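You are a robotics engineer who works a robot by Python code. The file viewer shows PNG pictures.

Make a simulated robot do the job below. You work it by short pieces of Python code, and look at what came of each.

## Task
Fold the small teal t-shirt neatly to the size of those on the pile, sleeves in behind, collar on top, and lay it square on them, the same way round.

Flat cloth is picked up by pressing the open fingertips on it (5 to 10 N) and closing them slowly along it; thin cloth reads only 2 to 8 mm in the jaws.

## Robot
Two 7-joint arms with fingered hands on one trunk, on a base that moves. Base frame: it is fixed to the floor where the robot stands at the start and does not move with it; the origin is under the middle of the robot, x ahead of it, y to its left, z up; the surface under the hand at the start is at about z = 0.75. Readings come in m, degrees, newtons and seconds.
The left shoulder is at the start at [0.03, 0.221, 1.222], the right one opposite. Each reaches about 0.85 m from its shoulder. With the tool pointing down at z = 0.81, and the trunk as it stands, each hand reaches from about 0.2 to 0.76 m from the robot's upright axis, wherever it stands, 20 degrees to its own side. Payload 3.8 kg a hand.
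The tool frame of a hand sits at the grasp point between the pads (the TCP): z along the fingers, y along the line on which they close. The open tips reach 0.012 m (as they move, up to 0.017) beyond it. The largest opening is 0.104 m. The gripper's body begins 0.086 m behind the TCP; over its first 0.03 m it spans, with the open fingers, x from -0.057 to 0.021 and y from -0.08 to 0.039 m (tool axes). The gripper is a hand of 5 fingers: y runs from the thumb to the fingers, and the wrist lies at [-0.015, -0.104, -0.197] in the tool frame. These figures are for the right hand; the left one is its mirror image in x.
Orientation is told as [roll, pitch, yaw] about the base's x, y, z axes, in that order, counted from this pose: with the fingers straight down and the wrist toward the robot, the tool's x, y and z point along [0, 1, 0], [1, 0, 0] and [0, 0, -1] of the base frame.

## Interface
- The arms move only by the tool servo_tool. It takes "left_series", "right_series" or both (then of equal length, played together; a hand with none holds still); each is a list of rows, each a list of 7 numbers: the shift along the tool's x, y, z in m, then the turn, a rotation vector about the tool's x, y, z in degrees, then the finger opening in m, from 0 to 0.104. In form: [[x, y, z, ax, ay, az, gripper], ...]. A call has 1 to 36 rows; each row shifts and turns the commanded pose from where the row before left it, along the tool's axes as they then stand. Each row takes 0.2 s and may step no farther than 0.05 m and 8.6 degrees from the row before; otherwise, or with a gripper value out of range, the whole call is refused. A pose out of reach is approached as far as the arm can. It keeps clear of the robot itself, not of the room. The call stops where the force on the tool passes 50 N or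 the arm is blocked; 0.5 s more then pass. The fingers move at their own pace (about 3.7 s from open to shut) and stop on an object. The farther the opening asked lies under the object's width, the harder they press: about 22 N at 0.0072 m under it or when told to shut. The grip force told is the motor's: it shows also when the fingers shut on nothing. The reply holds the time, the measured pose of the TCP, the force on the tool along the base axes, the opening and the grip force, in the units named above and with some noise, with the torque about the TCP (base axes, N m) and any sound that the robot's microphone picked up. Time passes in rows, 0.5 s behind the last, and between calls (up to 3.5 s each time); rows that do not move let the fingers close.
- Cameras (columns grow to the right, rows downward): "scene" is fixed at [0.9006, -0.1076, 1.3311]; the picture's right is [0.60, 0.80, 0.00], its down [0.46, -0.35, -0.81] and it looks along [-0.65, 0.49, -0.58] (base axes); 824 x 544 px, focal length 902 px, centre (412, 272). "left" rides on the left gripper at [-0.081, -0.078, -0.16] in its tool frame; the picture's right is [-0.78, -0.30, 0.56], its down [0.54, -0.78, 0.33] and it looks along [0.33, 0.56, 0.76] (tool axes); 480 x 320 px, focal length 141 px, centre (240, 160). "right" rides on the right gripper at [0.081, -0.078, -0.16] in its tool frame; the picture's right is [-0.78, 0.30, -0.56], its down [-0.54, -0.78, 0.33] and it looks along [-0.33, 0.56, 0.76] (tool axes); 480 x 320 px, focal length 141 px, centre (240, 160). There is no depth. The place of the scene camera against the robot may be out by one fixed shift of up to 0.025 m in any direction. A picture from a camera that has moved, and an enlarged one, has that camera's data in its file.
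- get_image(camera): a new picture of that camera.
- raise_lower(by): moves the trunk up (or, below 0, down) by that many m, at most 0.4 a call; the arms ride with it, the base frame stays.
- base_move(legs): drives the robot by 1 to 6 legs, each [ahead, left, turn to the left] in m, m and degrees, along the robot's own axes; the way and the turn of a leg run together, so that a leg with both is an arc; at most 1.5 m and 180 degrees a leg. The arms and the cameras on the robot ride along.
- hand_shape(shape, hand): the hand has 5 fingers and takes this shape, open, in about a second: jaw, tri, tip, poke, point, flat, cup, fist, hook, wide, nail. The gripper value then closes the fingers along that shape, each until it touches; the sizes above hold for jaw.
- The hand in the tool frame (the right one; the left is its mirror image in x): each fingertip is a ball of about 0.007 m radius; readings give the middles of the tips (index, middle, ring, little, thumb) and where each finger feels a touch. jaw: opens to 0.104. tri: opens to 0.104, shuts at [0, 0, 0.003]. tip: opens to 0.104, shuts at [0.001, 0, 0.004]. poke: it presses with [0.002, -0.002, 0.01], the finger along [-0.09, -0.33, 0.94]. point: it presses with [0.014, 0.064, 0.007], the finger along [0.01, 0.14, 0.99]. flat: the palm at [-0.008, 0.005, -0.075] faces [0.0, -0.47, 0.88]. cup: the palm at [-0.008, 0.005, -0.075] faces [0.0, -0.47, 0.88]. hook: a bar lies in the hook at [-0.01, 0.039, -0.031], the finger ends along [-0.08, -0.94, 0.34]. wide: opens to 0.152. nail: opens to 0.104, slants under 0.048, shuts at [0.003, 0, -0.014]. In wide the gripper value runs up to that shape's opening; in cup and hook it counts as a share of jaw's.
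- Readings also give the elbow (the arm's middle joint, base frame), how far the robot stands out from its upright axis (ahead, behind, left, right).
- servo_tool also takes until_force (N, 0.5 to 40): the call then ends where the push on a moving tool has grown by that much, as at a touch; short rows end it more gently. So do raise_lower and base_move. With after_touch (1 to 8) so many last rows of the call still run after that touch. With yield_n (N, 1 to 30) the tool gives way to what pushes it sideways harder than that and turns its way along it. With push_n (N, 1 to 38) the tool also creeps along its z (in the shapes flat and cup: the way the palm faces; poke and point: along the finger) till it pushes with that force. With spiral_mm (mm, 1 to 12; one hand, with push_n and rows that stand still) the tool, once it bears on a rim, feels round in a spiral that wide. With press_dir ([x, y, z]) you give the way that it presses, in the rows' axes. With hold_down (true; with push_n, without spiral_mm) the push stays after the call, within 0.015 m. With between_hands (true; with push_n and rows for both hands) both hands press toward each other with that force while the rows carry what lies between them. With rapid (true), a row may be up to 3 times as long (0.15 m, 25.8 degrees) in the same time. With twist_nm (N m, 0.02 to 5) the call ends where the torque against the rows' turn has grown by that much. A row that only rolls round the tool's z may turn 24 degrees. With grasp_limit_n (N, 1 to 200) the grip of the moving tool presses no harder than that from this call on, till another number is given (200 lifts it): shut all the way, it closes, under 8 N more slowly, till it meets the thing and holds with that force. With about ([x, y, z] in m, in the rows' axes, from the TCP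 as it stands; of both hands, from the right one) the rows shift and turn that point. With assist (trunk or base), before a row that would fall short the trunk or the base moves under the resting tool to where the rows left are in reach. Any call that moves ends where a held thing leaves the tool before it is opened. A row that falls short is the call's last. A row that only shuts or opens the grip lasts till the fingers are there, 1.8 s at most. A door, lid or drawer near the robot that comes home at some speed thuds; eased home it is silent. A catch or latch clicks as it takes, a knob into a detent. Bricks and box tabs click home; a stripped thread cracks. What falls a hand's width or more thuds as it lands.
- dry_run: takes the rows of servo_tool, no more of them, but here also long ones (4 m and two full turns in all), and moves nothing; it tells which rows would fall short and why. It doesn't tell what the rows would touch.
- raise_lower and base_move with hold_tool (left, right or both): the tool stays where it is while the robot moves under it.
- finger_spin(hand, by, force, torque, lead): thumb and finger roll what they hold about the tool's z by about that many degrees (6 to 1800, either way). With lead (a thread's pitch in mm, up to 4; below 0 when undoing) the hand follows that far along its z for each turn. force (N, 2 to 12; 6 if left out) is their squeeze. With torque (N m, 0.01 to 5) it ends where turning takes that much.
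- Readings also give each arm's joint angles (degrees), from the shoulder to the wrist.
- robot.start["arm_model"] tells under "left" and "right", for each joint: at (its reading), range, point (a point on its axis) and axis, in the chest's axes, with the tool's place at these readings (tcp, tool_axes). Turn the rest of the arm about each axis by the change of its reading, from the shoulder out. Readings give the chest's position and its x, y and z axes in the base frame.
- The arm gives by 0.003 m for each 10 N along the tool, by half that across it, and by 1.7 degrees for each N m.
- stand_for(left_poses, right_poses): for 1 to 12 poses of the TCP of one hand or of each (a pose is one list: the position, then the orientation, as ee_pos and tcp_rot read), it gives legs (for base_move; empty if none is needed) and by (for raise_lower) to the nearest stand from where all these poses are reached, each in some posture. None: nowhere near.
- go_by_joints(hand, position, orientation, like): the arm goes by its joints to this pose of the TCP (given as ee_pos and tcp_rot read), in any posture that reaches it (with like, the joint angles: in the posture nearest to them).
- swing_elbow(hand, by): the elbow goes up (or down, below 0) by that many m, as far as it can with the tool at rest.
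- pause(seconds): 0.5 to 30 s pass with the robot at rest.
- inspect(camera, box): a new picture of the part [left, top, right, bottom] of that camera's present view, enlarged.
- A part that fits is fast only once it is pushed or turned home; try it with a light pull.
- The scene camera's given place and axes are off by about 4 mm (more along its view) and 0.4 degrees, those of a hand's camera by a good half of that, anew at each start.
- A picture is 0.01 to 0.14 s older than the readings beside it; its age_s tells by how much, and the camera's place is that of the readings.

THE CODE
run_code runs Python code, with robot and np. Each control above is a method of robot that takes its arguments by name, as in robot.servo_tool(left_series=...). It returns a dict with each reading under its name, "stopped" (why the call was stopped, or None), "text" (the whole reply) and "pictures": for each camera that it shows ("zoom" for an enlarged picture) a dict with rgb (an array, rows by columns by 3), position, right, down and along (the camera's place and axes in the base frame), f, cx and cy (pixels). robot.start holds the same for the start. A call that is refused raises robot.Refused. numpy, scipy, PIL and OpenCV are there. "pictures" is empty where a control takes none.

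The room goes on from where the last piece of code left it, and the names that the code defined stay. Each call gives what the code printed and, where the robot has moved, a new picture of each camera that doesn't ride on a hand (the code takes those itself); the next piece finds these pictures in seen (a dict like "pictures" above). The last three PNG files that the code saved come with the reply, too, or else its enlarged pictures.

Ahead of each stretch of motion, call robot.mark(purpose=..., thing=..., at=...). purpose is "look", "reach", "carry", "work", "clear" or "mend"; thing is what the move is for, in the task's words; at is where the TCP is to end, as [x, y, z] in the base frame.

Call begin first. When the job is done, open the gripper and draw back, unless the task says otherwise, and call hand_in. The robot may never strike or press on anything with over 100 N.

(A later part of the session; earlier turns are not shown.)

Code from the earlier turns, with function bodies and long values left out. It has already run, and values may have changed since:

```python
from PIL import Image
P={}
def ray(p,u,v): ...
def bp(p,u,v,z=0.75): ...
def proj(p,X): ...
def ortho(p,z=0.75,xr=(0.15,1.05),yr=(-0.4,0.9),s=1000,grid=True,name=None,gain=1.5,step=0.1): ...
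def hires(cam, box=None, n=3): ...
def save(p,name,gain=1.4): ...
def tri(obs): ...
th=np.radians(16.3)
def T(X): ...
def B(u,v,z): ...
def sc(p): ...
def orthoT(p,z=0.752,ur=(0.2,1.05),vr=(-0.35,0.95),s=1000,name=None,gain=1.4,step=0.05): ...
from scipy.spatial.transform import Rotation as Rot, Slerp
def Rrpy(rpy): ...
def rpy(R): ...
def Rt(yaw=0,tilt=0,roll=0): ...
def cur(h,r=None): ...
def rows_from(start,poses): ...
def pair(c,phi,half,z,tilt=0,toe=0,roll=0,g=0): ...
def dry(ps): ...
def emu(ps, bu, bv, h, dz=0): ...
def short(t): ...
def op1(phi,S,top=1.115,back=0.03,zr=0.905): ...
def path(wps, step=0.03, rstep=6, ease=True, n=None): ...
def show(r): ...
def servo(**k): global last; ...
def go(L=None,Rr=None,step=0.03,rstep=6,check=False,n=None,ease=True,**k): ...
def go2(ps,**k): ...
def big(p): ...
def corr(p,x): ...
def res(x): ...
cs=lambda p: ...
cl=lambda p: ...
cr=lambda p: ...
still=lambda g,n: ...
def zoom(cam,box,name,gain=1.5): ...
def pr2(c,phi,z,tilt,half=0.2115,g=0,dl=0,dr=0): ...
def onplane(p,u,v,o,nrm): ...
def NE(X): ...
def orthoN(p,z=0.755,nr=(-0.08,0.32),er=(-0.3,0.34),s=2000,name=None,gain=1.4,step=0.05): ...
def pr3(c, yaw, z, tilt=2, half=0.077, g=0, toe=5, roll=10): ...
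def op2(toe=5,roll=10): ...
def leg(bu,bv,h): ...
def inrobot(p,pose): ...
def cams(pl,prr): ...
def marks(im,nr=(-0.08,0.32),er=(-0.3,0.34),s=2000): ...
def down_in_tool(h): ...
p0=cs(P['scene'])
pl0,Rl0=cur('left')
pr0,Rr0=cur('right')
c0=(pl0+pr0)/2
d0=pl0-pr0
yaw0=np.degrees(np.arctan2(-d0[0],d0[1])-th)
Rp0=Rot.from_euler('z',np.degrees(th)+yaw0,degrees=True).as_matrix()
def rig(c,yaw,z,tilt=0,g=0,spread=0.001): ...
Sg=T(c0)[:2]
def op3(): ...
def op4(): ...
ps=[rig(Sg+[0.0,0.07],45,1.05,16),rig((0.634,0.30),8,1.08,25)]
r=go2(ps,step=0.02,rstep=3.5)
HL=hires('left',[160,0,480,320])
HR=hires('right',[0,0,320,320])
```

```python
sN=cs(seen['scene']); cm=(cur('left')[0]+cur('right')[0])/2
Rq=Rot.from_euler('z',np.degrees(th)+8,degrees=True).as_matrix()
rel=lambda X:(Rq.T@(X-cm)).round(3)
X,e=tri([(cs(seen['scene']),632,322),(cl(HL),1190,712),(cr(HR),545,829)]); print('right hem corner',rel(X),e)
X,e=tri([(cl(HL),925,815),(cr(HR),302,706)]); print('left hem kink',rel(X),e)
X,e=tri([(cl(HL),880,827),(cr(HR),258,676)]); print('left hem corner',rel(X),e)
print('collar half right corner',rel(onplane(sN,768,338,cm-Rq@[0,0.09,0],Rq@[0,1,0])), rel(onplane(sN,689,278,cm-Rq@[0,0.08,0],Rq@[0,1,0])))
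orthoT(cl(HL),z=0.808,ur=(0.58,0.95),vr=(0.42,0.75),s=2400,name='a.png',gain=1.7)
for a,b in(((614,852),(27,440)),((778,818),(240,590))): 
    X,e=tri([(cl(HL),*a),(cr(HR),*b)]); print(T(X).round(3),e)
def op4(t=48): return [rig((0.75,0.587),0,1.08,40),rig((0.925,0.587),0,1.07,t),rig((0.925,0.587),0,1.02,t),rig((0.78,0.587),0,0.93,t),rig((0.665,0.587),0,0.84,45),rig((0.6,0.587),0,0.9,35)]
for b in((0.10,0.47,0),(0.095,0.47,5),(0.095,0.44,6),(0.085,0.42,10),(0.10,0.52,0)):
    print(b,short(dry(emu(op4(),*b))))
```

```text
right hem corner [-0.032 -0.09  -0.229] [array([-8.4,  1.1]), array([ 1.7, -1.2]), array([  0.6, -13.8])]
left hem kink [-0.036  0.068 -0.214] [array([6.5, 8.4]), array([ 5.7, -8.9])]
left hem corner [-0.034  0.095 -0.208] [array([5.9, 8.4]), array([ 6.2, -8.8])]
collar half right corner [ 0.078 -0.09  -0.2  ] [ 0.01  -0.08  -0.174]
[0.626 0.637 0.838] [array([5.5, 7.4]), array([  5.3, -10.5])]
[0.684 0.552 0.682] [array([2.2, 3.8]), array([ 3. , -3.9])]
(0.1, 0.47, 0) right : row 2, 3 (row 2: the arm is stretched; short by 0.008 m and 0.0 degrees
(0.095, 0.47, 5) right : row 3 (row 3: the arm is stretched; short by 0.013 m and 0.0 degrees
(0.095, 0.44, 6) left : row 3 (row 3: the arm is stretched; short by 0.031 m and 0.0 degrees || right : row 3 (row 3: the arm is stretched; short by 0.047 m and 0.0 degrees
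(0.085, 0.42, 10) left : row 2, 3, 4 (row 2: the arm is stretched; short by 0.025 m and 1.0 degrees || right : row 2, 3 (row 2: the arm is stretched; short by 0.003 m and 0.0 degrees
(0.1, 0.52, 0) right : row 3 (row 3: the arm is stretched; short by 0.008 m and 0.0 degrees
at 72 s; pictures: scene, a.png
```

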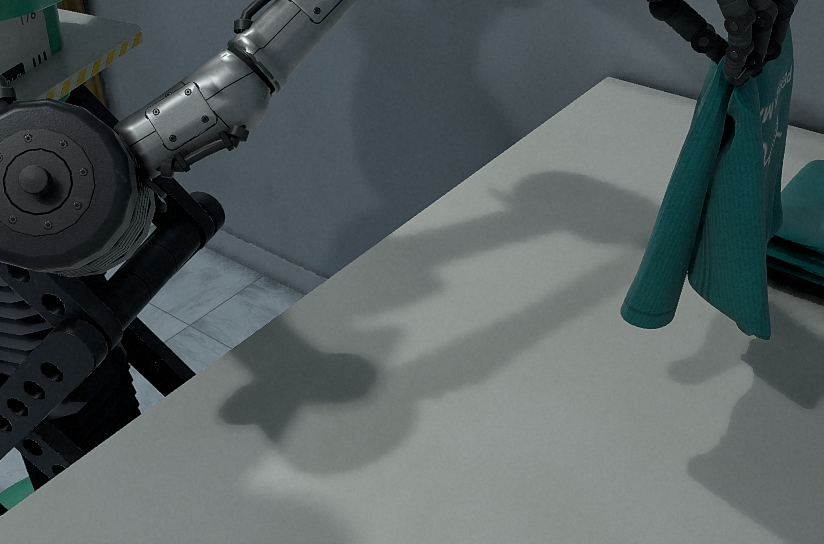

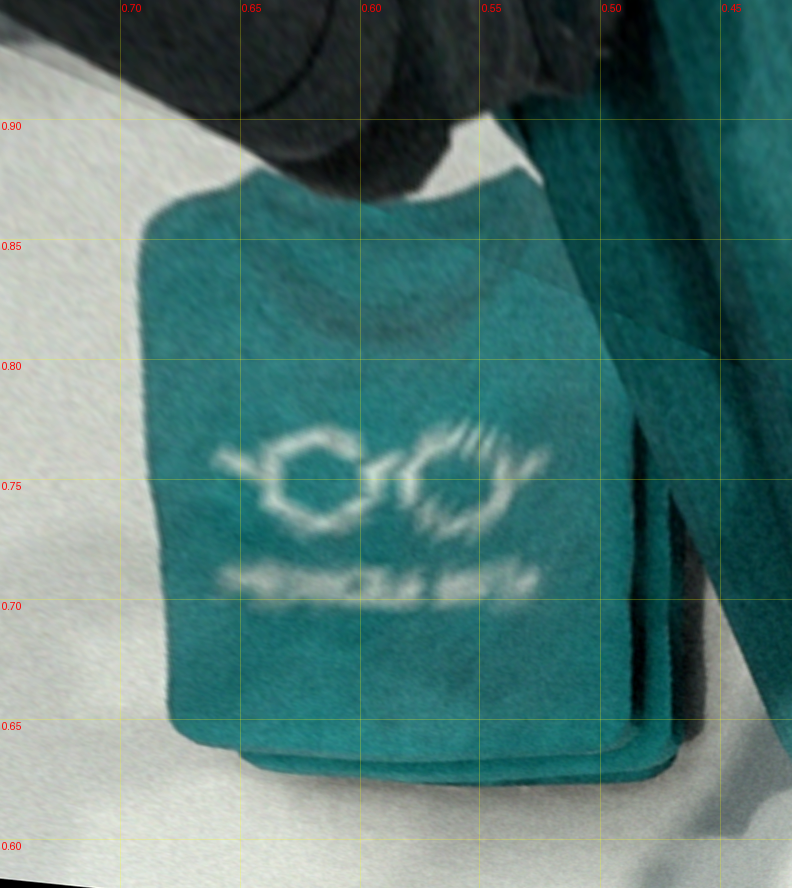

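```python
robot.mark(purpose='carry',thing='small teal t-shirt',at=list(cur('left')[0]))
r=robot.swing_elbow(hand='left',by=-0.21); last=r; show(r); print(r['left_elbow'],r['stands out'],r['text'][-300:])
for b in((0.10,0.47,0),(0.10,0.45,2)):
    ps=[rig((0.75,0.587),0,1.08,38),rig((0.905,0.587),0,1.065,45),rig((0.90,0.587),0,1.01,45),rig((0.78,0.587),0,0.93,45),rig((0.665,0.587),0,0.84,45),rig((0.6,0.587),0,0.9,35)]
    print(b,short(dry(emu(ps,*b))))
```

```text
t 74.6 stopped None
left uvz [0.6232 0.3697 1.0847] rot [-7.9, -28.5, 19.8] F [-0.5, -0.9, -1.3] gap 0.0073 gf 22.0 q [42.1, 15.1, -12.7, 96.1, 30.7, -63.6, 3.5]
right uvz [0.6437 0.2301 1.0761] rot [6.4, -26.0, 31.1] F [-0.3, -0.1, -0.7] gap 0.0069 gf 22.1 q [53.4, 11.4, -44.2, 96.6, -1.1, -78.2, 51.4]
[0.0529, 0.4122, 1.0181] [0.69, 0.37, 0.36, 0.34] 51.4]
right_elbow: [0.404, -0.013, 1.0501]
trunk travel left (down, up): [-0.296, 0.16]
robot x, y, heading: [0.0363, 0.044, 35.9]
stands out: [0.69, 0.37, 0.36, 0.34]
chest position: [0.0302, 0.0371, 1.225]
chest axes: [[0.8095, 0.5831, -0.0691], [-0.5845, 0.8114, -0.0001], [0.056, 0.0405, 0.9976]]
(0.1, 0.47, 0) every row is in reach
(0.1, 0.45, 2) every row is in reach
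at 75 s; pictures: scene
```

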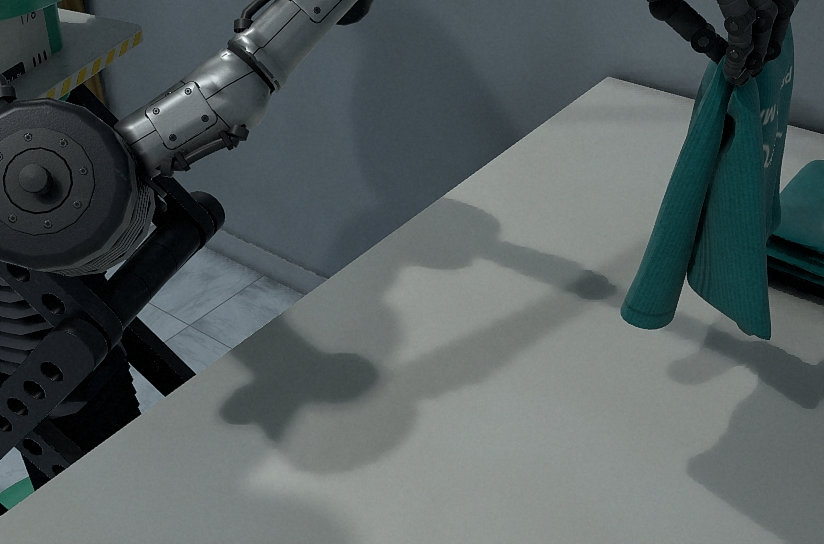

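```python
lg=leg(0.097,0.45,2); print(lg)
robot.mark(purpose='carry',thing='small teal t-shirt',at=list(B(0.74,0.60,1.08)))
r=robot.base_move(legs=[lg]); last=r; show(r); print(r['robot x, y, heading'],T(r['robot x, y, heading'][:2]),r['stands out'])
HL=hires('left',[160,107,480,320]); HR=hires('right',[0,107,320,320]); save(HL,'a.png',1.3); save(HR,'b.png',1.3)
```

```text
[0.12774640930908404, 0.40280197965475223, -17.599999999999998]
t 77.7 stopped None
left uvz [0.7483 0.5981 1.0857] rot [-7.8, -28.6, 2.2] F [-0.7, -1.6, -1.4] gap 0.0073 gf 22.0 q [42.2, 15.2, -12.9, 96.0, 30.7, -63.4, 3.6]
right uvz [0.7259 0.4594 1.0769] rot [6.6, -26.4, 13.4] F [-0.6, 0.0, -0.7] gap 0.0069 gf 21.8 q [53.3, 11.4, -44.3, 96.7, -1.4, -77.9, 51.7]
[-0.0318, 0.4581, 18.2] [0.09805161 0.44861201] [0.69, 0.36, 0.35, 0.33]
at 79 s; pictures: scene, a.png, b.png
```

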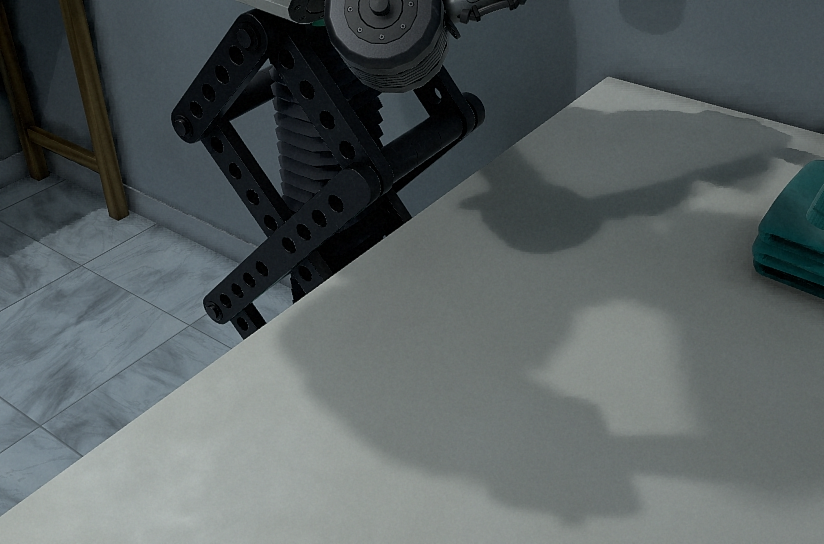

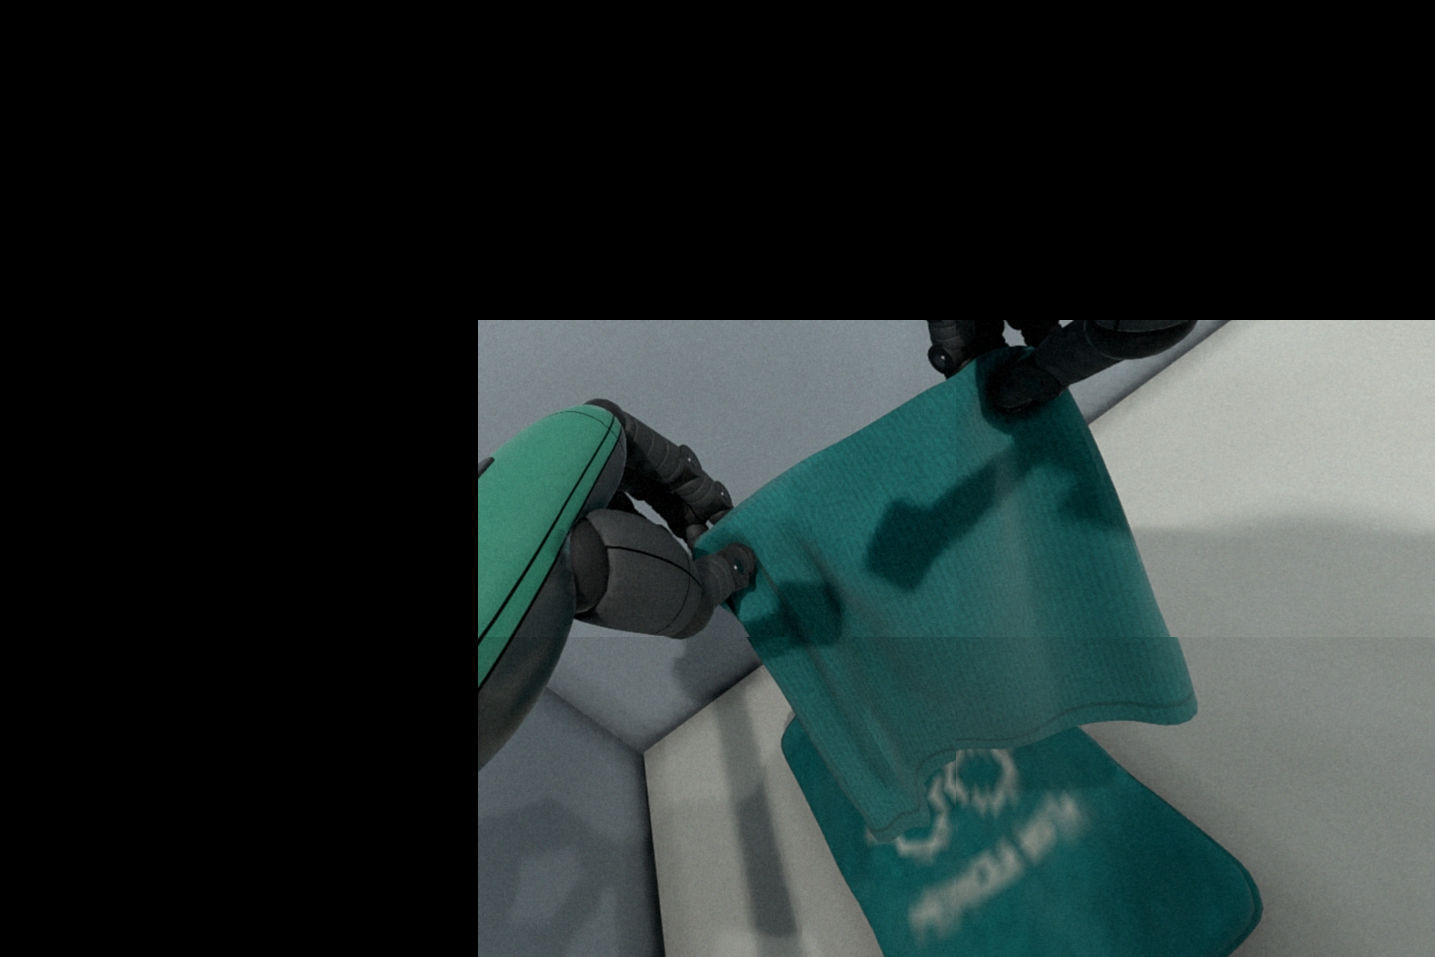

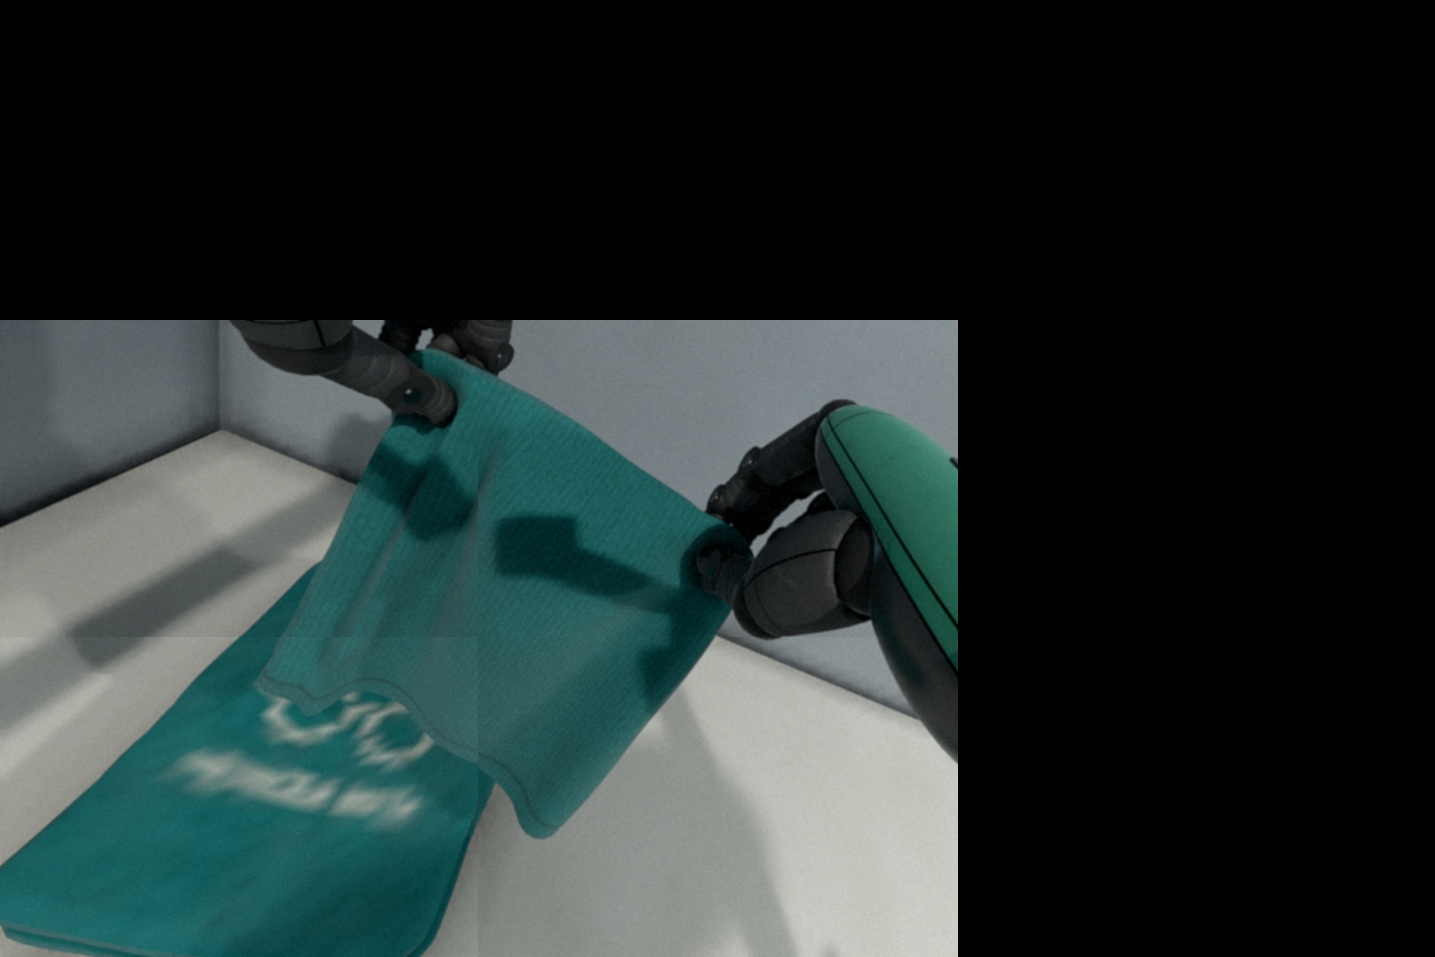

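```python
a=orthoT(cl(HL),z=0.808,ur=(0.58,0.95),vr=(0.42,0.75),s=2000,gain=1.7); b=orthoT(cr(HR),z=0.808,ur=(0.58,0.95),vr=(0.42,0.75),s=2000,gain=1.7)
def side(*ims):
    W=sum(i.width for i in ims); o=Image.new('RGB',(W,max(i.height for i in ims))); x=0
    for i in ims: o.paste(i,(x,0)); x+=i.width
    return o
side(a,b).save('a.png')
print('corner',T(bp(cl(HL),644,752,0.749)),T(bp(cr(HR),219,428,0.749)),T(bp(cr(HR),920,720,0.749)))
```

```text
corner [0.98505839 0.87499318 0.749     ] [0.97403378 0.87000775 0.749     ] [ 0.97459725 -0.16678809  0.749     ]
at 79 s; pictures: a.png
```

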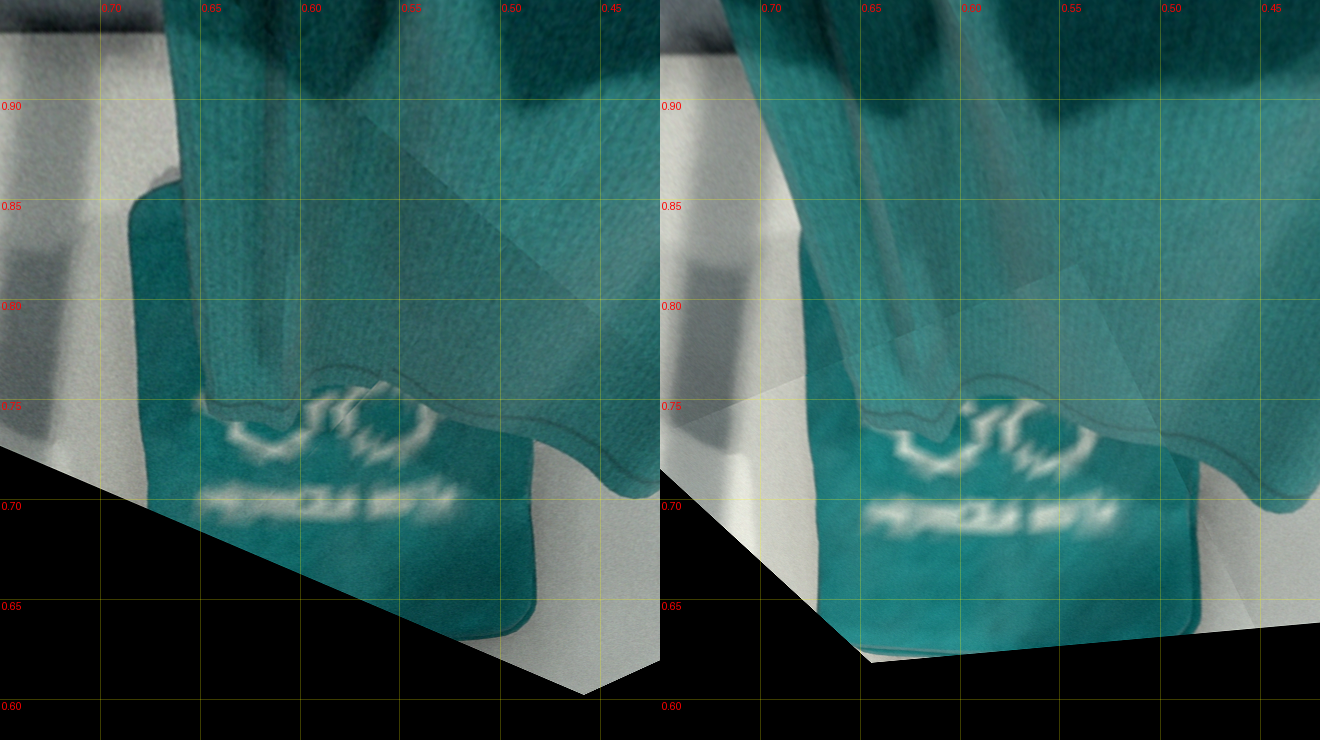

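```python
VP=0.581; YP=0.5
ps=[rig((0.82,0.572),-2,1.08,38),rig((0.90,VP+0.002),YP,1.06,46)]
robot.mark(purpose='carry',thing='small teal t-shirt',at=list(ps[-1][0][0]))
r=go2(ps,step=0.018,rstep=3); print(r['stands out'],T(r['left_elbow']))
HL=hires('left',[160,107,480,320]); HR=hires('right',[0,107,320,320]); save(HL,'a.png',1.3); save(HR,'b.png',1.3)
```

```text
rows 14 every row is in reach
t 82.8 stopped None
left uvz [0.9008 0.6557 1.0633] rot [-5.2, -49.7, 10.5] F [-0.3, -1.3, -2.0] gap 0.0067 gf 23.0 q [56.1, 12.9, -20.4, 54.1, 36.9, -15.6, -8.9]
right uvz [0.9005 0.5146 1.055 ] rot [2.6, -46.9, 25.7] F [-0.4, 0.2, -0.9] gap 0.0067 gf 21.9 q [72.5, -4.8, -56.5, 34.3, -25.1, -23.8, 77.5]
[0.83, 0.36, 0.35, 0.32] [0.36326301 0.73561187 1.0679    ]
at 83 s; pictures: scene, a.png, b.png
```

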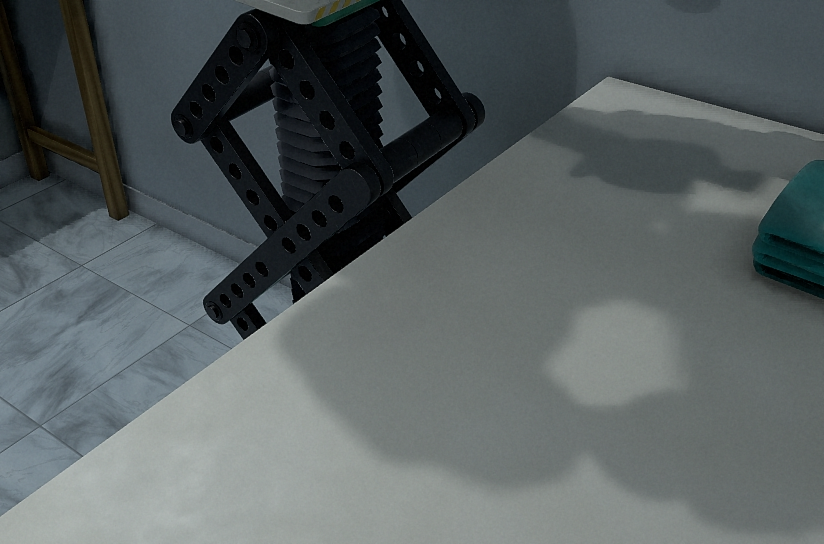

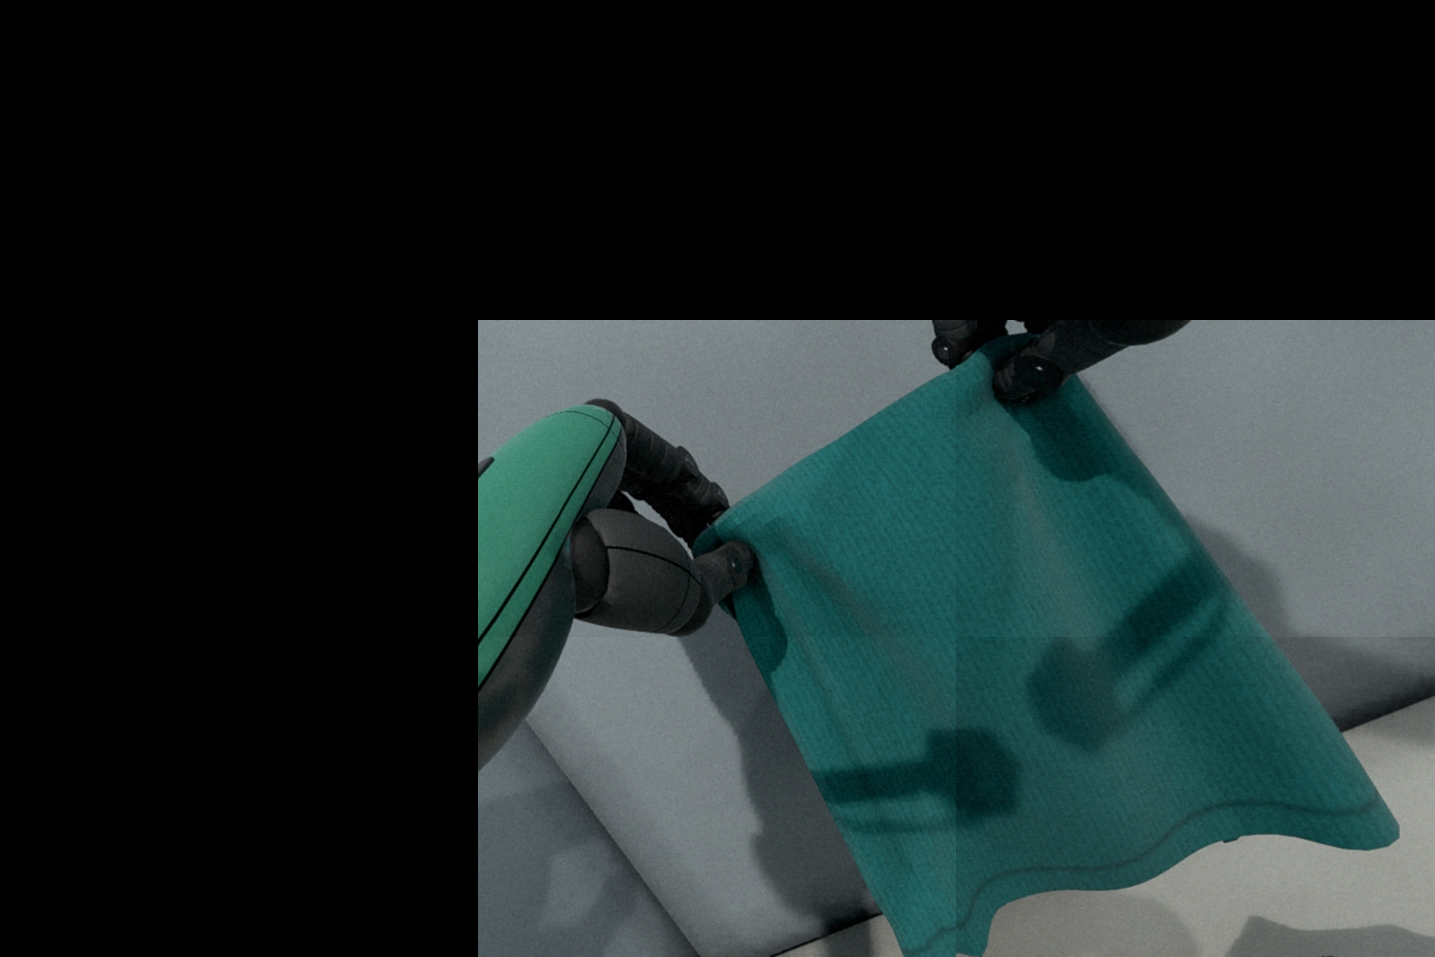

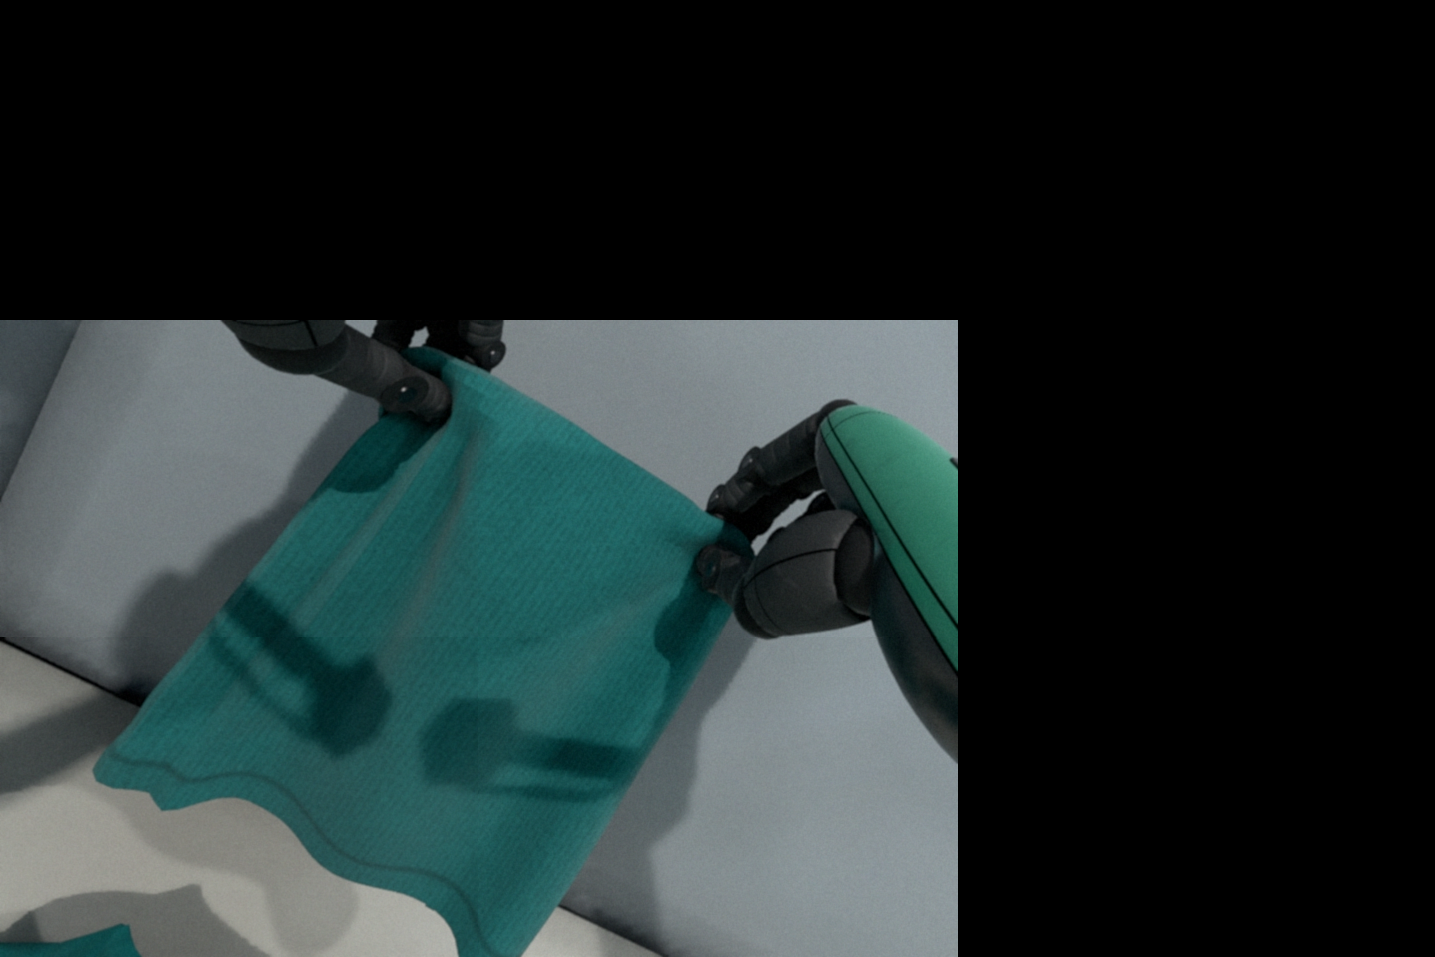

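```python
for a in((1385,848),(1100,888),(985,955)): print('L',T(bp(cl(HL),*a,0.845)).round(3))
for a in((97,778),(162,809),(235,798),(350,880)): print('R',T(bp(cr(HR),*a,0.845)).round(3))
print(T(tri([(cl(HL),985,955),(cr(HR),162,809)])[0]),T(tri([(cl(HL),1120,887),(cr(HR),350,880)])[0]))
print('pile collar point',T(bp(cr(HR),128,925,0.808)))
W=[(0.902,1.015,46),(0.87,0.995,46),(0.82,0.965,46),(0.76,0.915,46),(0.70,0.865,46),(0.665,0.842,45)]
print(short(dry([rig((u,VP),YP,z,t) for u,z,t in W])))
```

```text
L [0.875 0.5   0.845]
L [0.893 0.594 0.845]
L [0.886 0.654 0.845]
R [0.874 0.681 0.845]
R [0.874 0.653 0.845]
R [0.887 0.636 0.845]
R [0.878 0.572 0.845]
[0.87437336 0.65147446 0.8535168 ] [0.9384647  0.57817673 0.75916948]
pile collar point [0.86056364 0.63516463 0.808     ]
every row is in reach
at 83 s; pictures: scene
```

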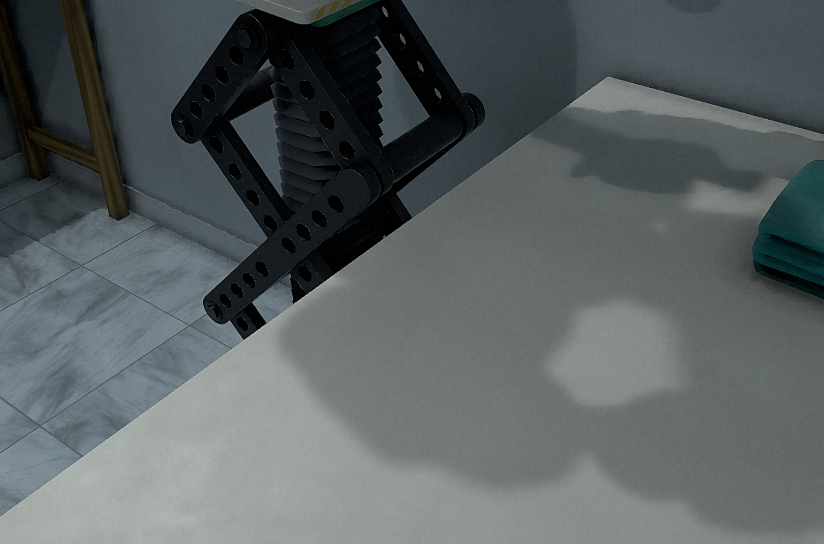

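```python
VP=0.580
W=[(0.902,1.012,46),(0.87,0.997,46),(0.82,0.973,46),(0.76,0.93,46)]
ps=[rig((u,VP),YP,z,t) for u,z,t in W]
robot.mark(purpose='carry',thing='small teal t-shirt',at=list(rig((0.662,VP),YP,0.84,45)[0][0]))
r=go2(ps,step=0.014,rstep=3); print(r['stands out'],T(r['left_elbow']))
HL=hires('left',[160,0,480,320]); HR=hires('right',[0,0,320,320]); save(HL,'a.png',1.3); save(HR,'b.png',1.3)
```

```text
rows 19 every row is in reach
t 87.5 stopped None
left uvz [0.7585 0.6508 0.9346] rot [-5.4, -49.6, 10.6] F [-0.5, -1.6, -1.9] gap 0.0067 gf 22.0 q [18.7, 13.3, -9.8, 87.4, 27.8, -13.3, -8.6]
right uvz [0.7607 0.5081 0.926 ] rot [2.9, -47.4, 26.0] F [-0.4, 0.2, -0.8] gap 0.0067 gf 22.3 q [52.8, 15.8, -73.2, 75.3, -37.7, -45.5, 95.9]
[0.69, 0.36, 0.35, 0.35] [0.21995259 0.73792741 0.9539    ]
at 88 s; pictures: scene, a.png, b.png
```

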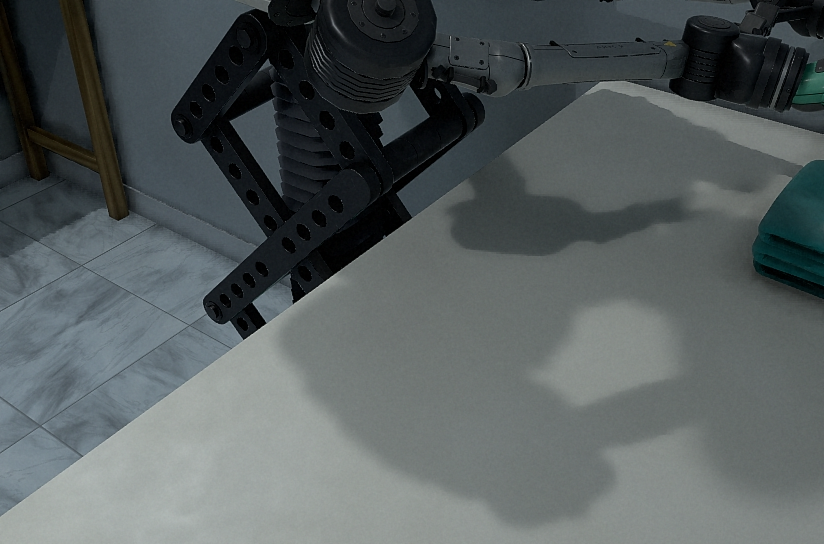

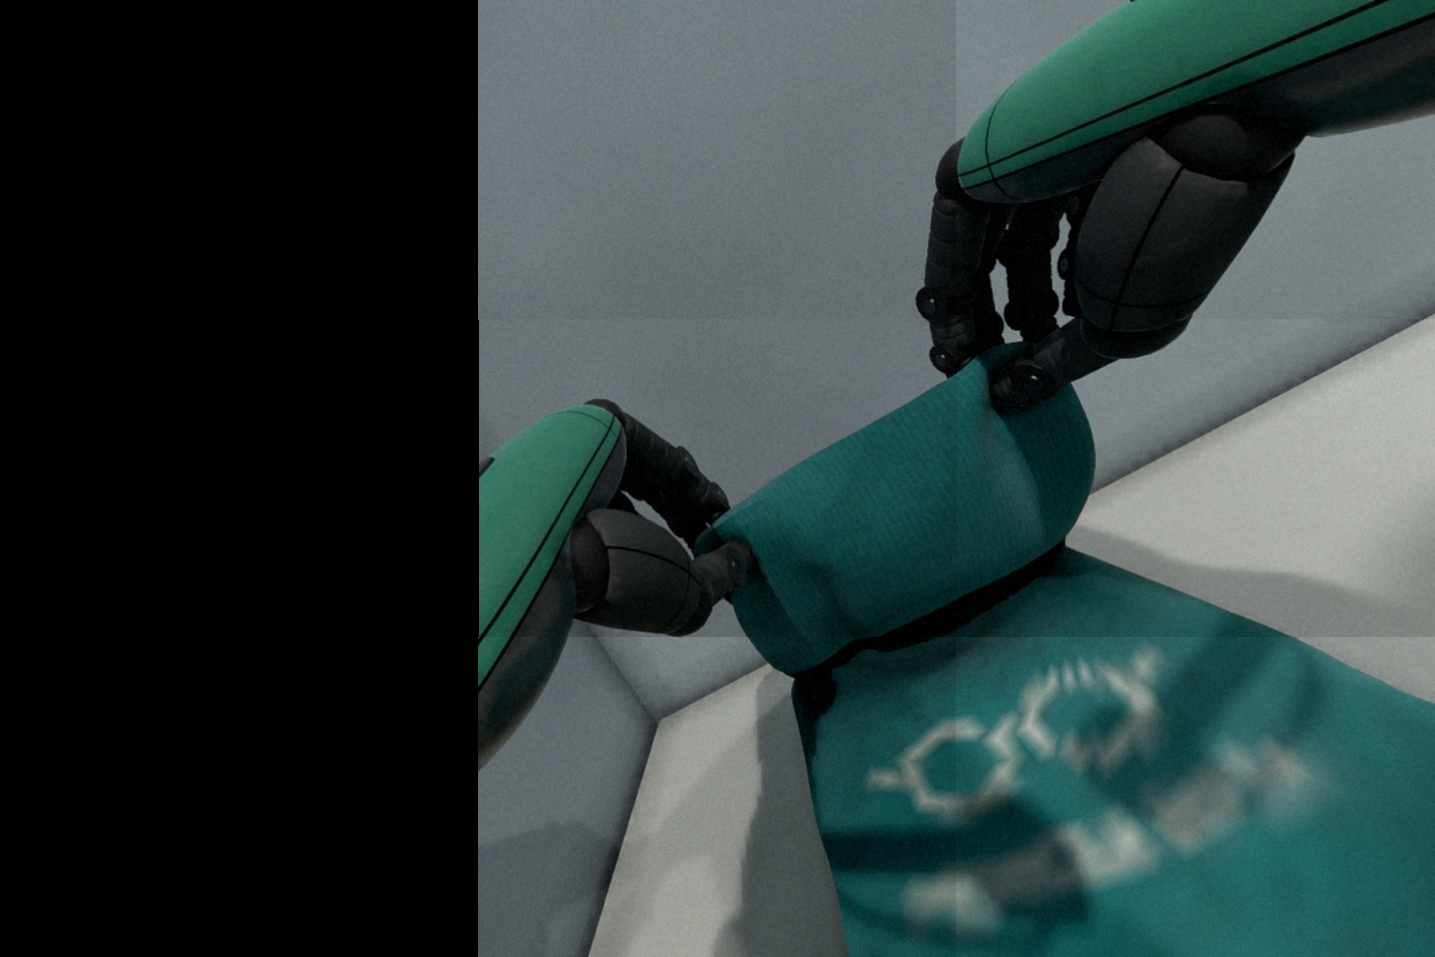

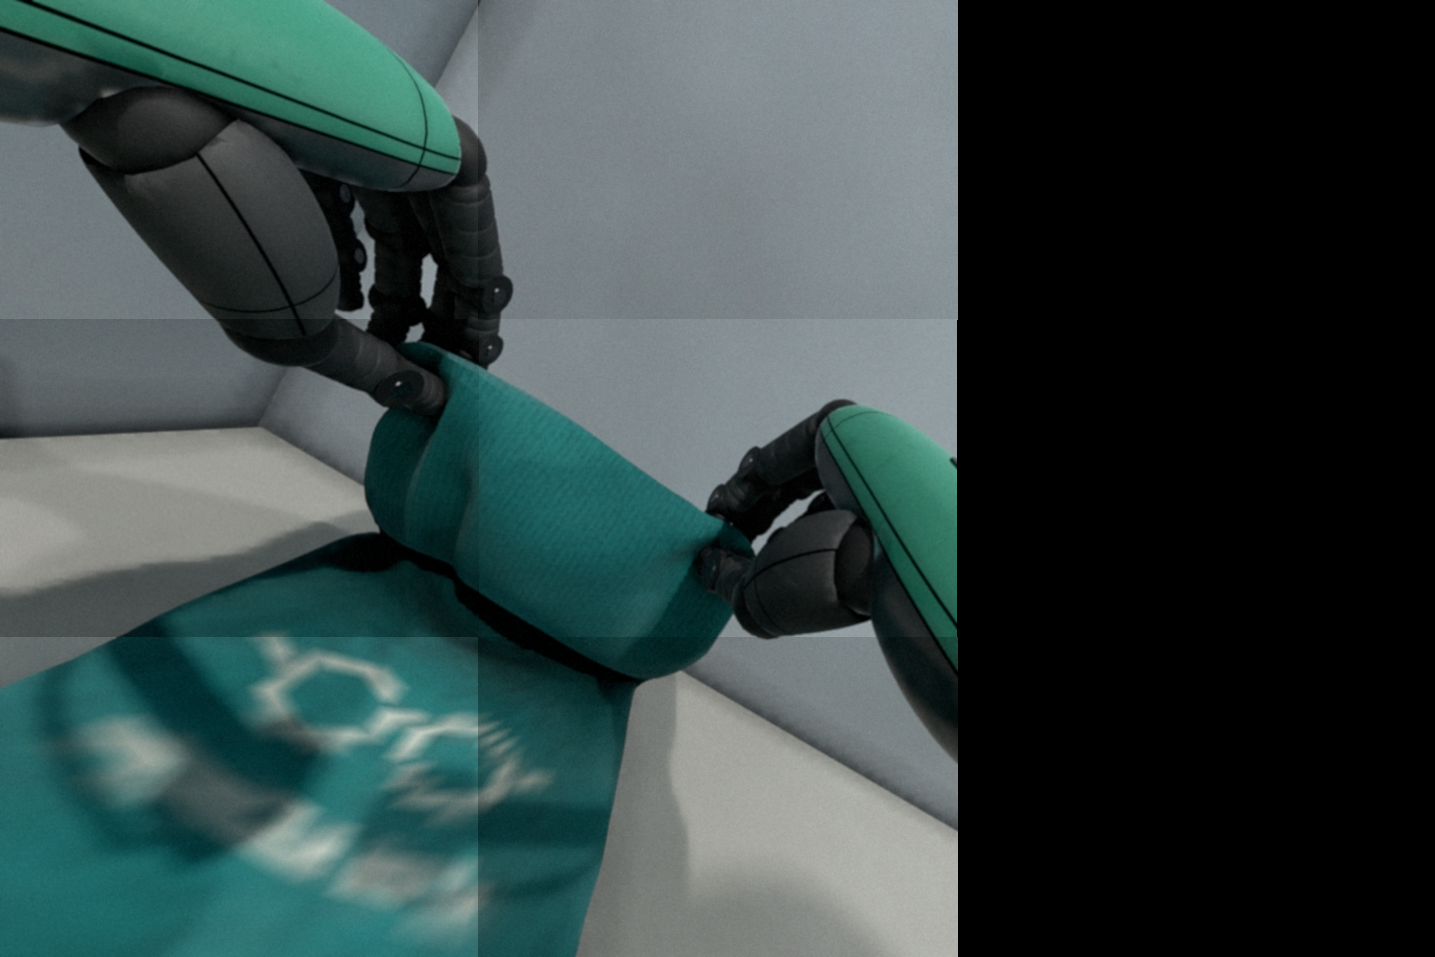

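```python
W=[(0.71,0.888,46),(0.675,0.858,45),(0.657,0.84,44)]
ps=[rig((u,VP),YP,z,t) for u,z,t in W]
r=go2(ps,step=0.013,rstep=3); print(r['stands out'],T(r['left_elbow']))
HL=hires('left',[160,0,480,320]); HR=hires('right',[0,0,320,320]); save(HL,'a.png',1.3); save(HR,'b.png',1.3)
zs=zoom('scene',[684,130,824,310],'c.png',1.9)
```

```text
rows 14 every row is in reach
t 91.8 stopped None
left uvz [0.657  0.651  0.8442] rot [-5.8, -47.7, 10.5] F [-0.3, -1.3, -1.3] gap 0.0067 gf 22.3 q [-0.8, 17.4, -10.6, 95.6, 28.2, -2.8, -8.2]
right uvz [0.6569 0.5093 0.8363] rot [3.6, -44.9, 25.3] F [-0.2, 0.4, -0.9] gap 0.0067 gf 22.1 q [40.6, 19.6, -79.0, 84.3, -48.4, -54.6, 102.8]
[0.59, 0.36, 0.37, 0.36] [0.12400496 0.75577405 0.9408    ]
at 92 s; pictures: scene, a.png, b.png, c.png
```

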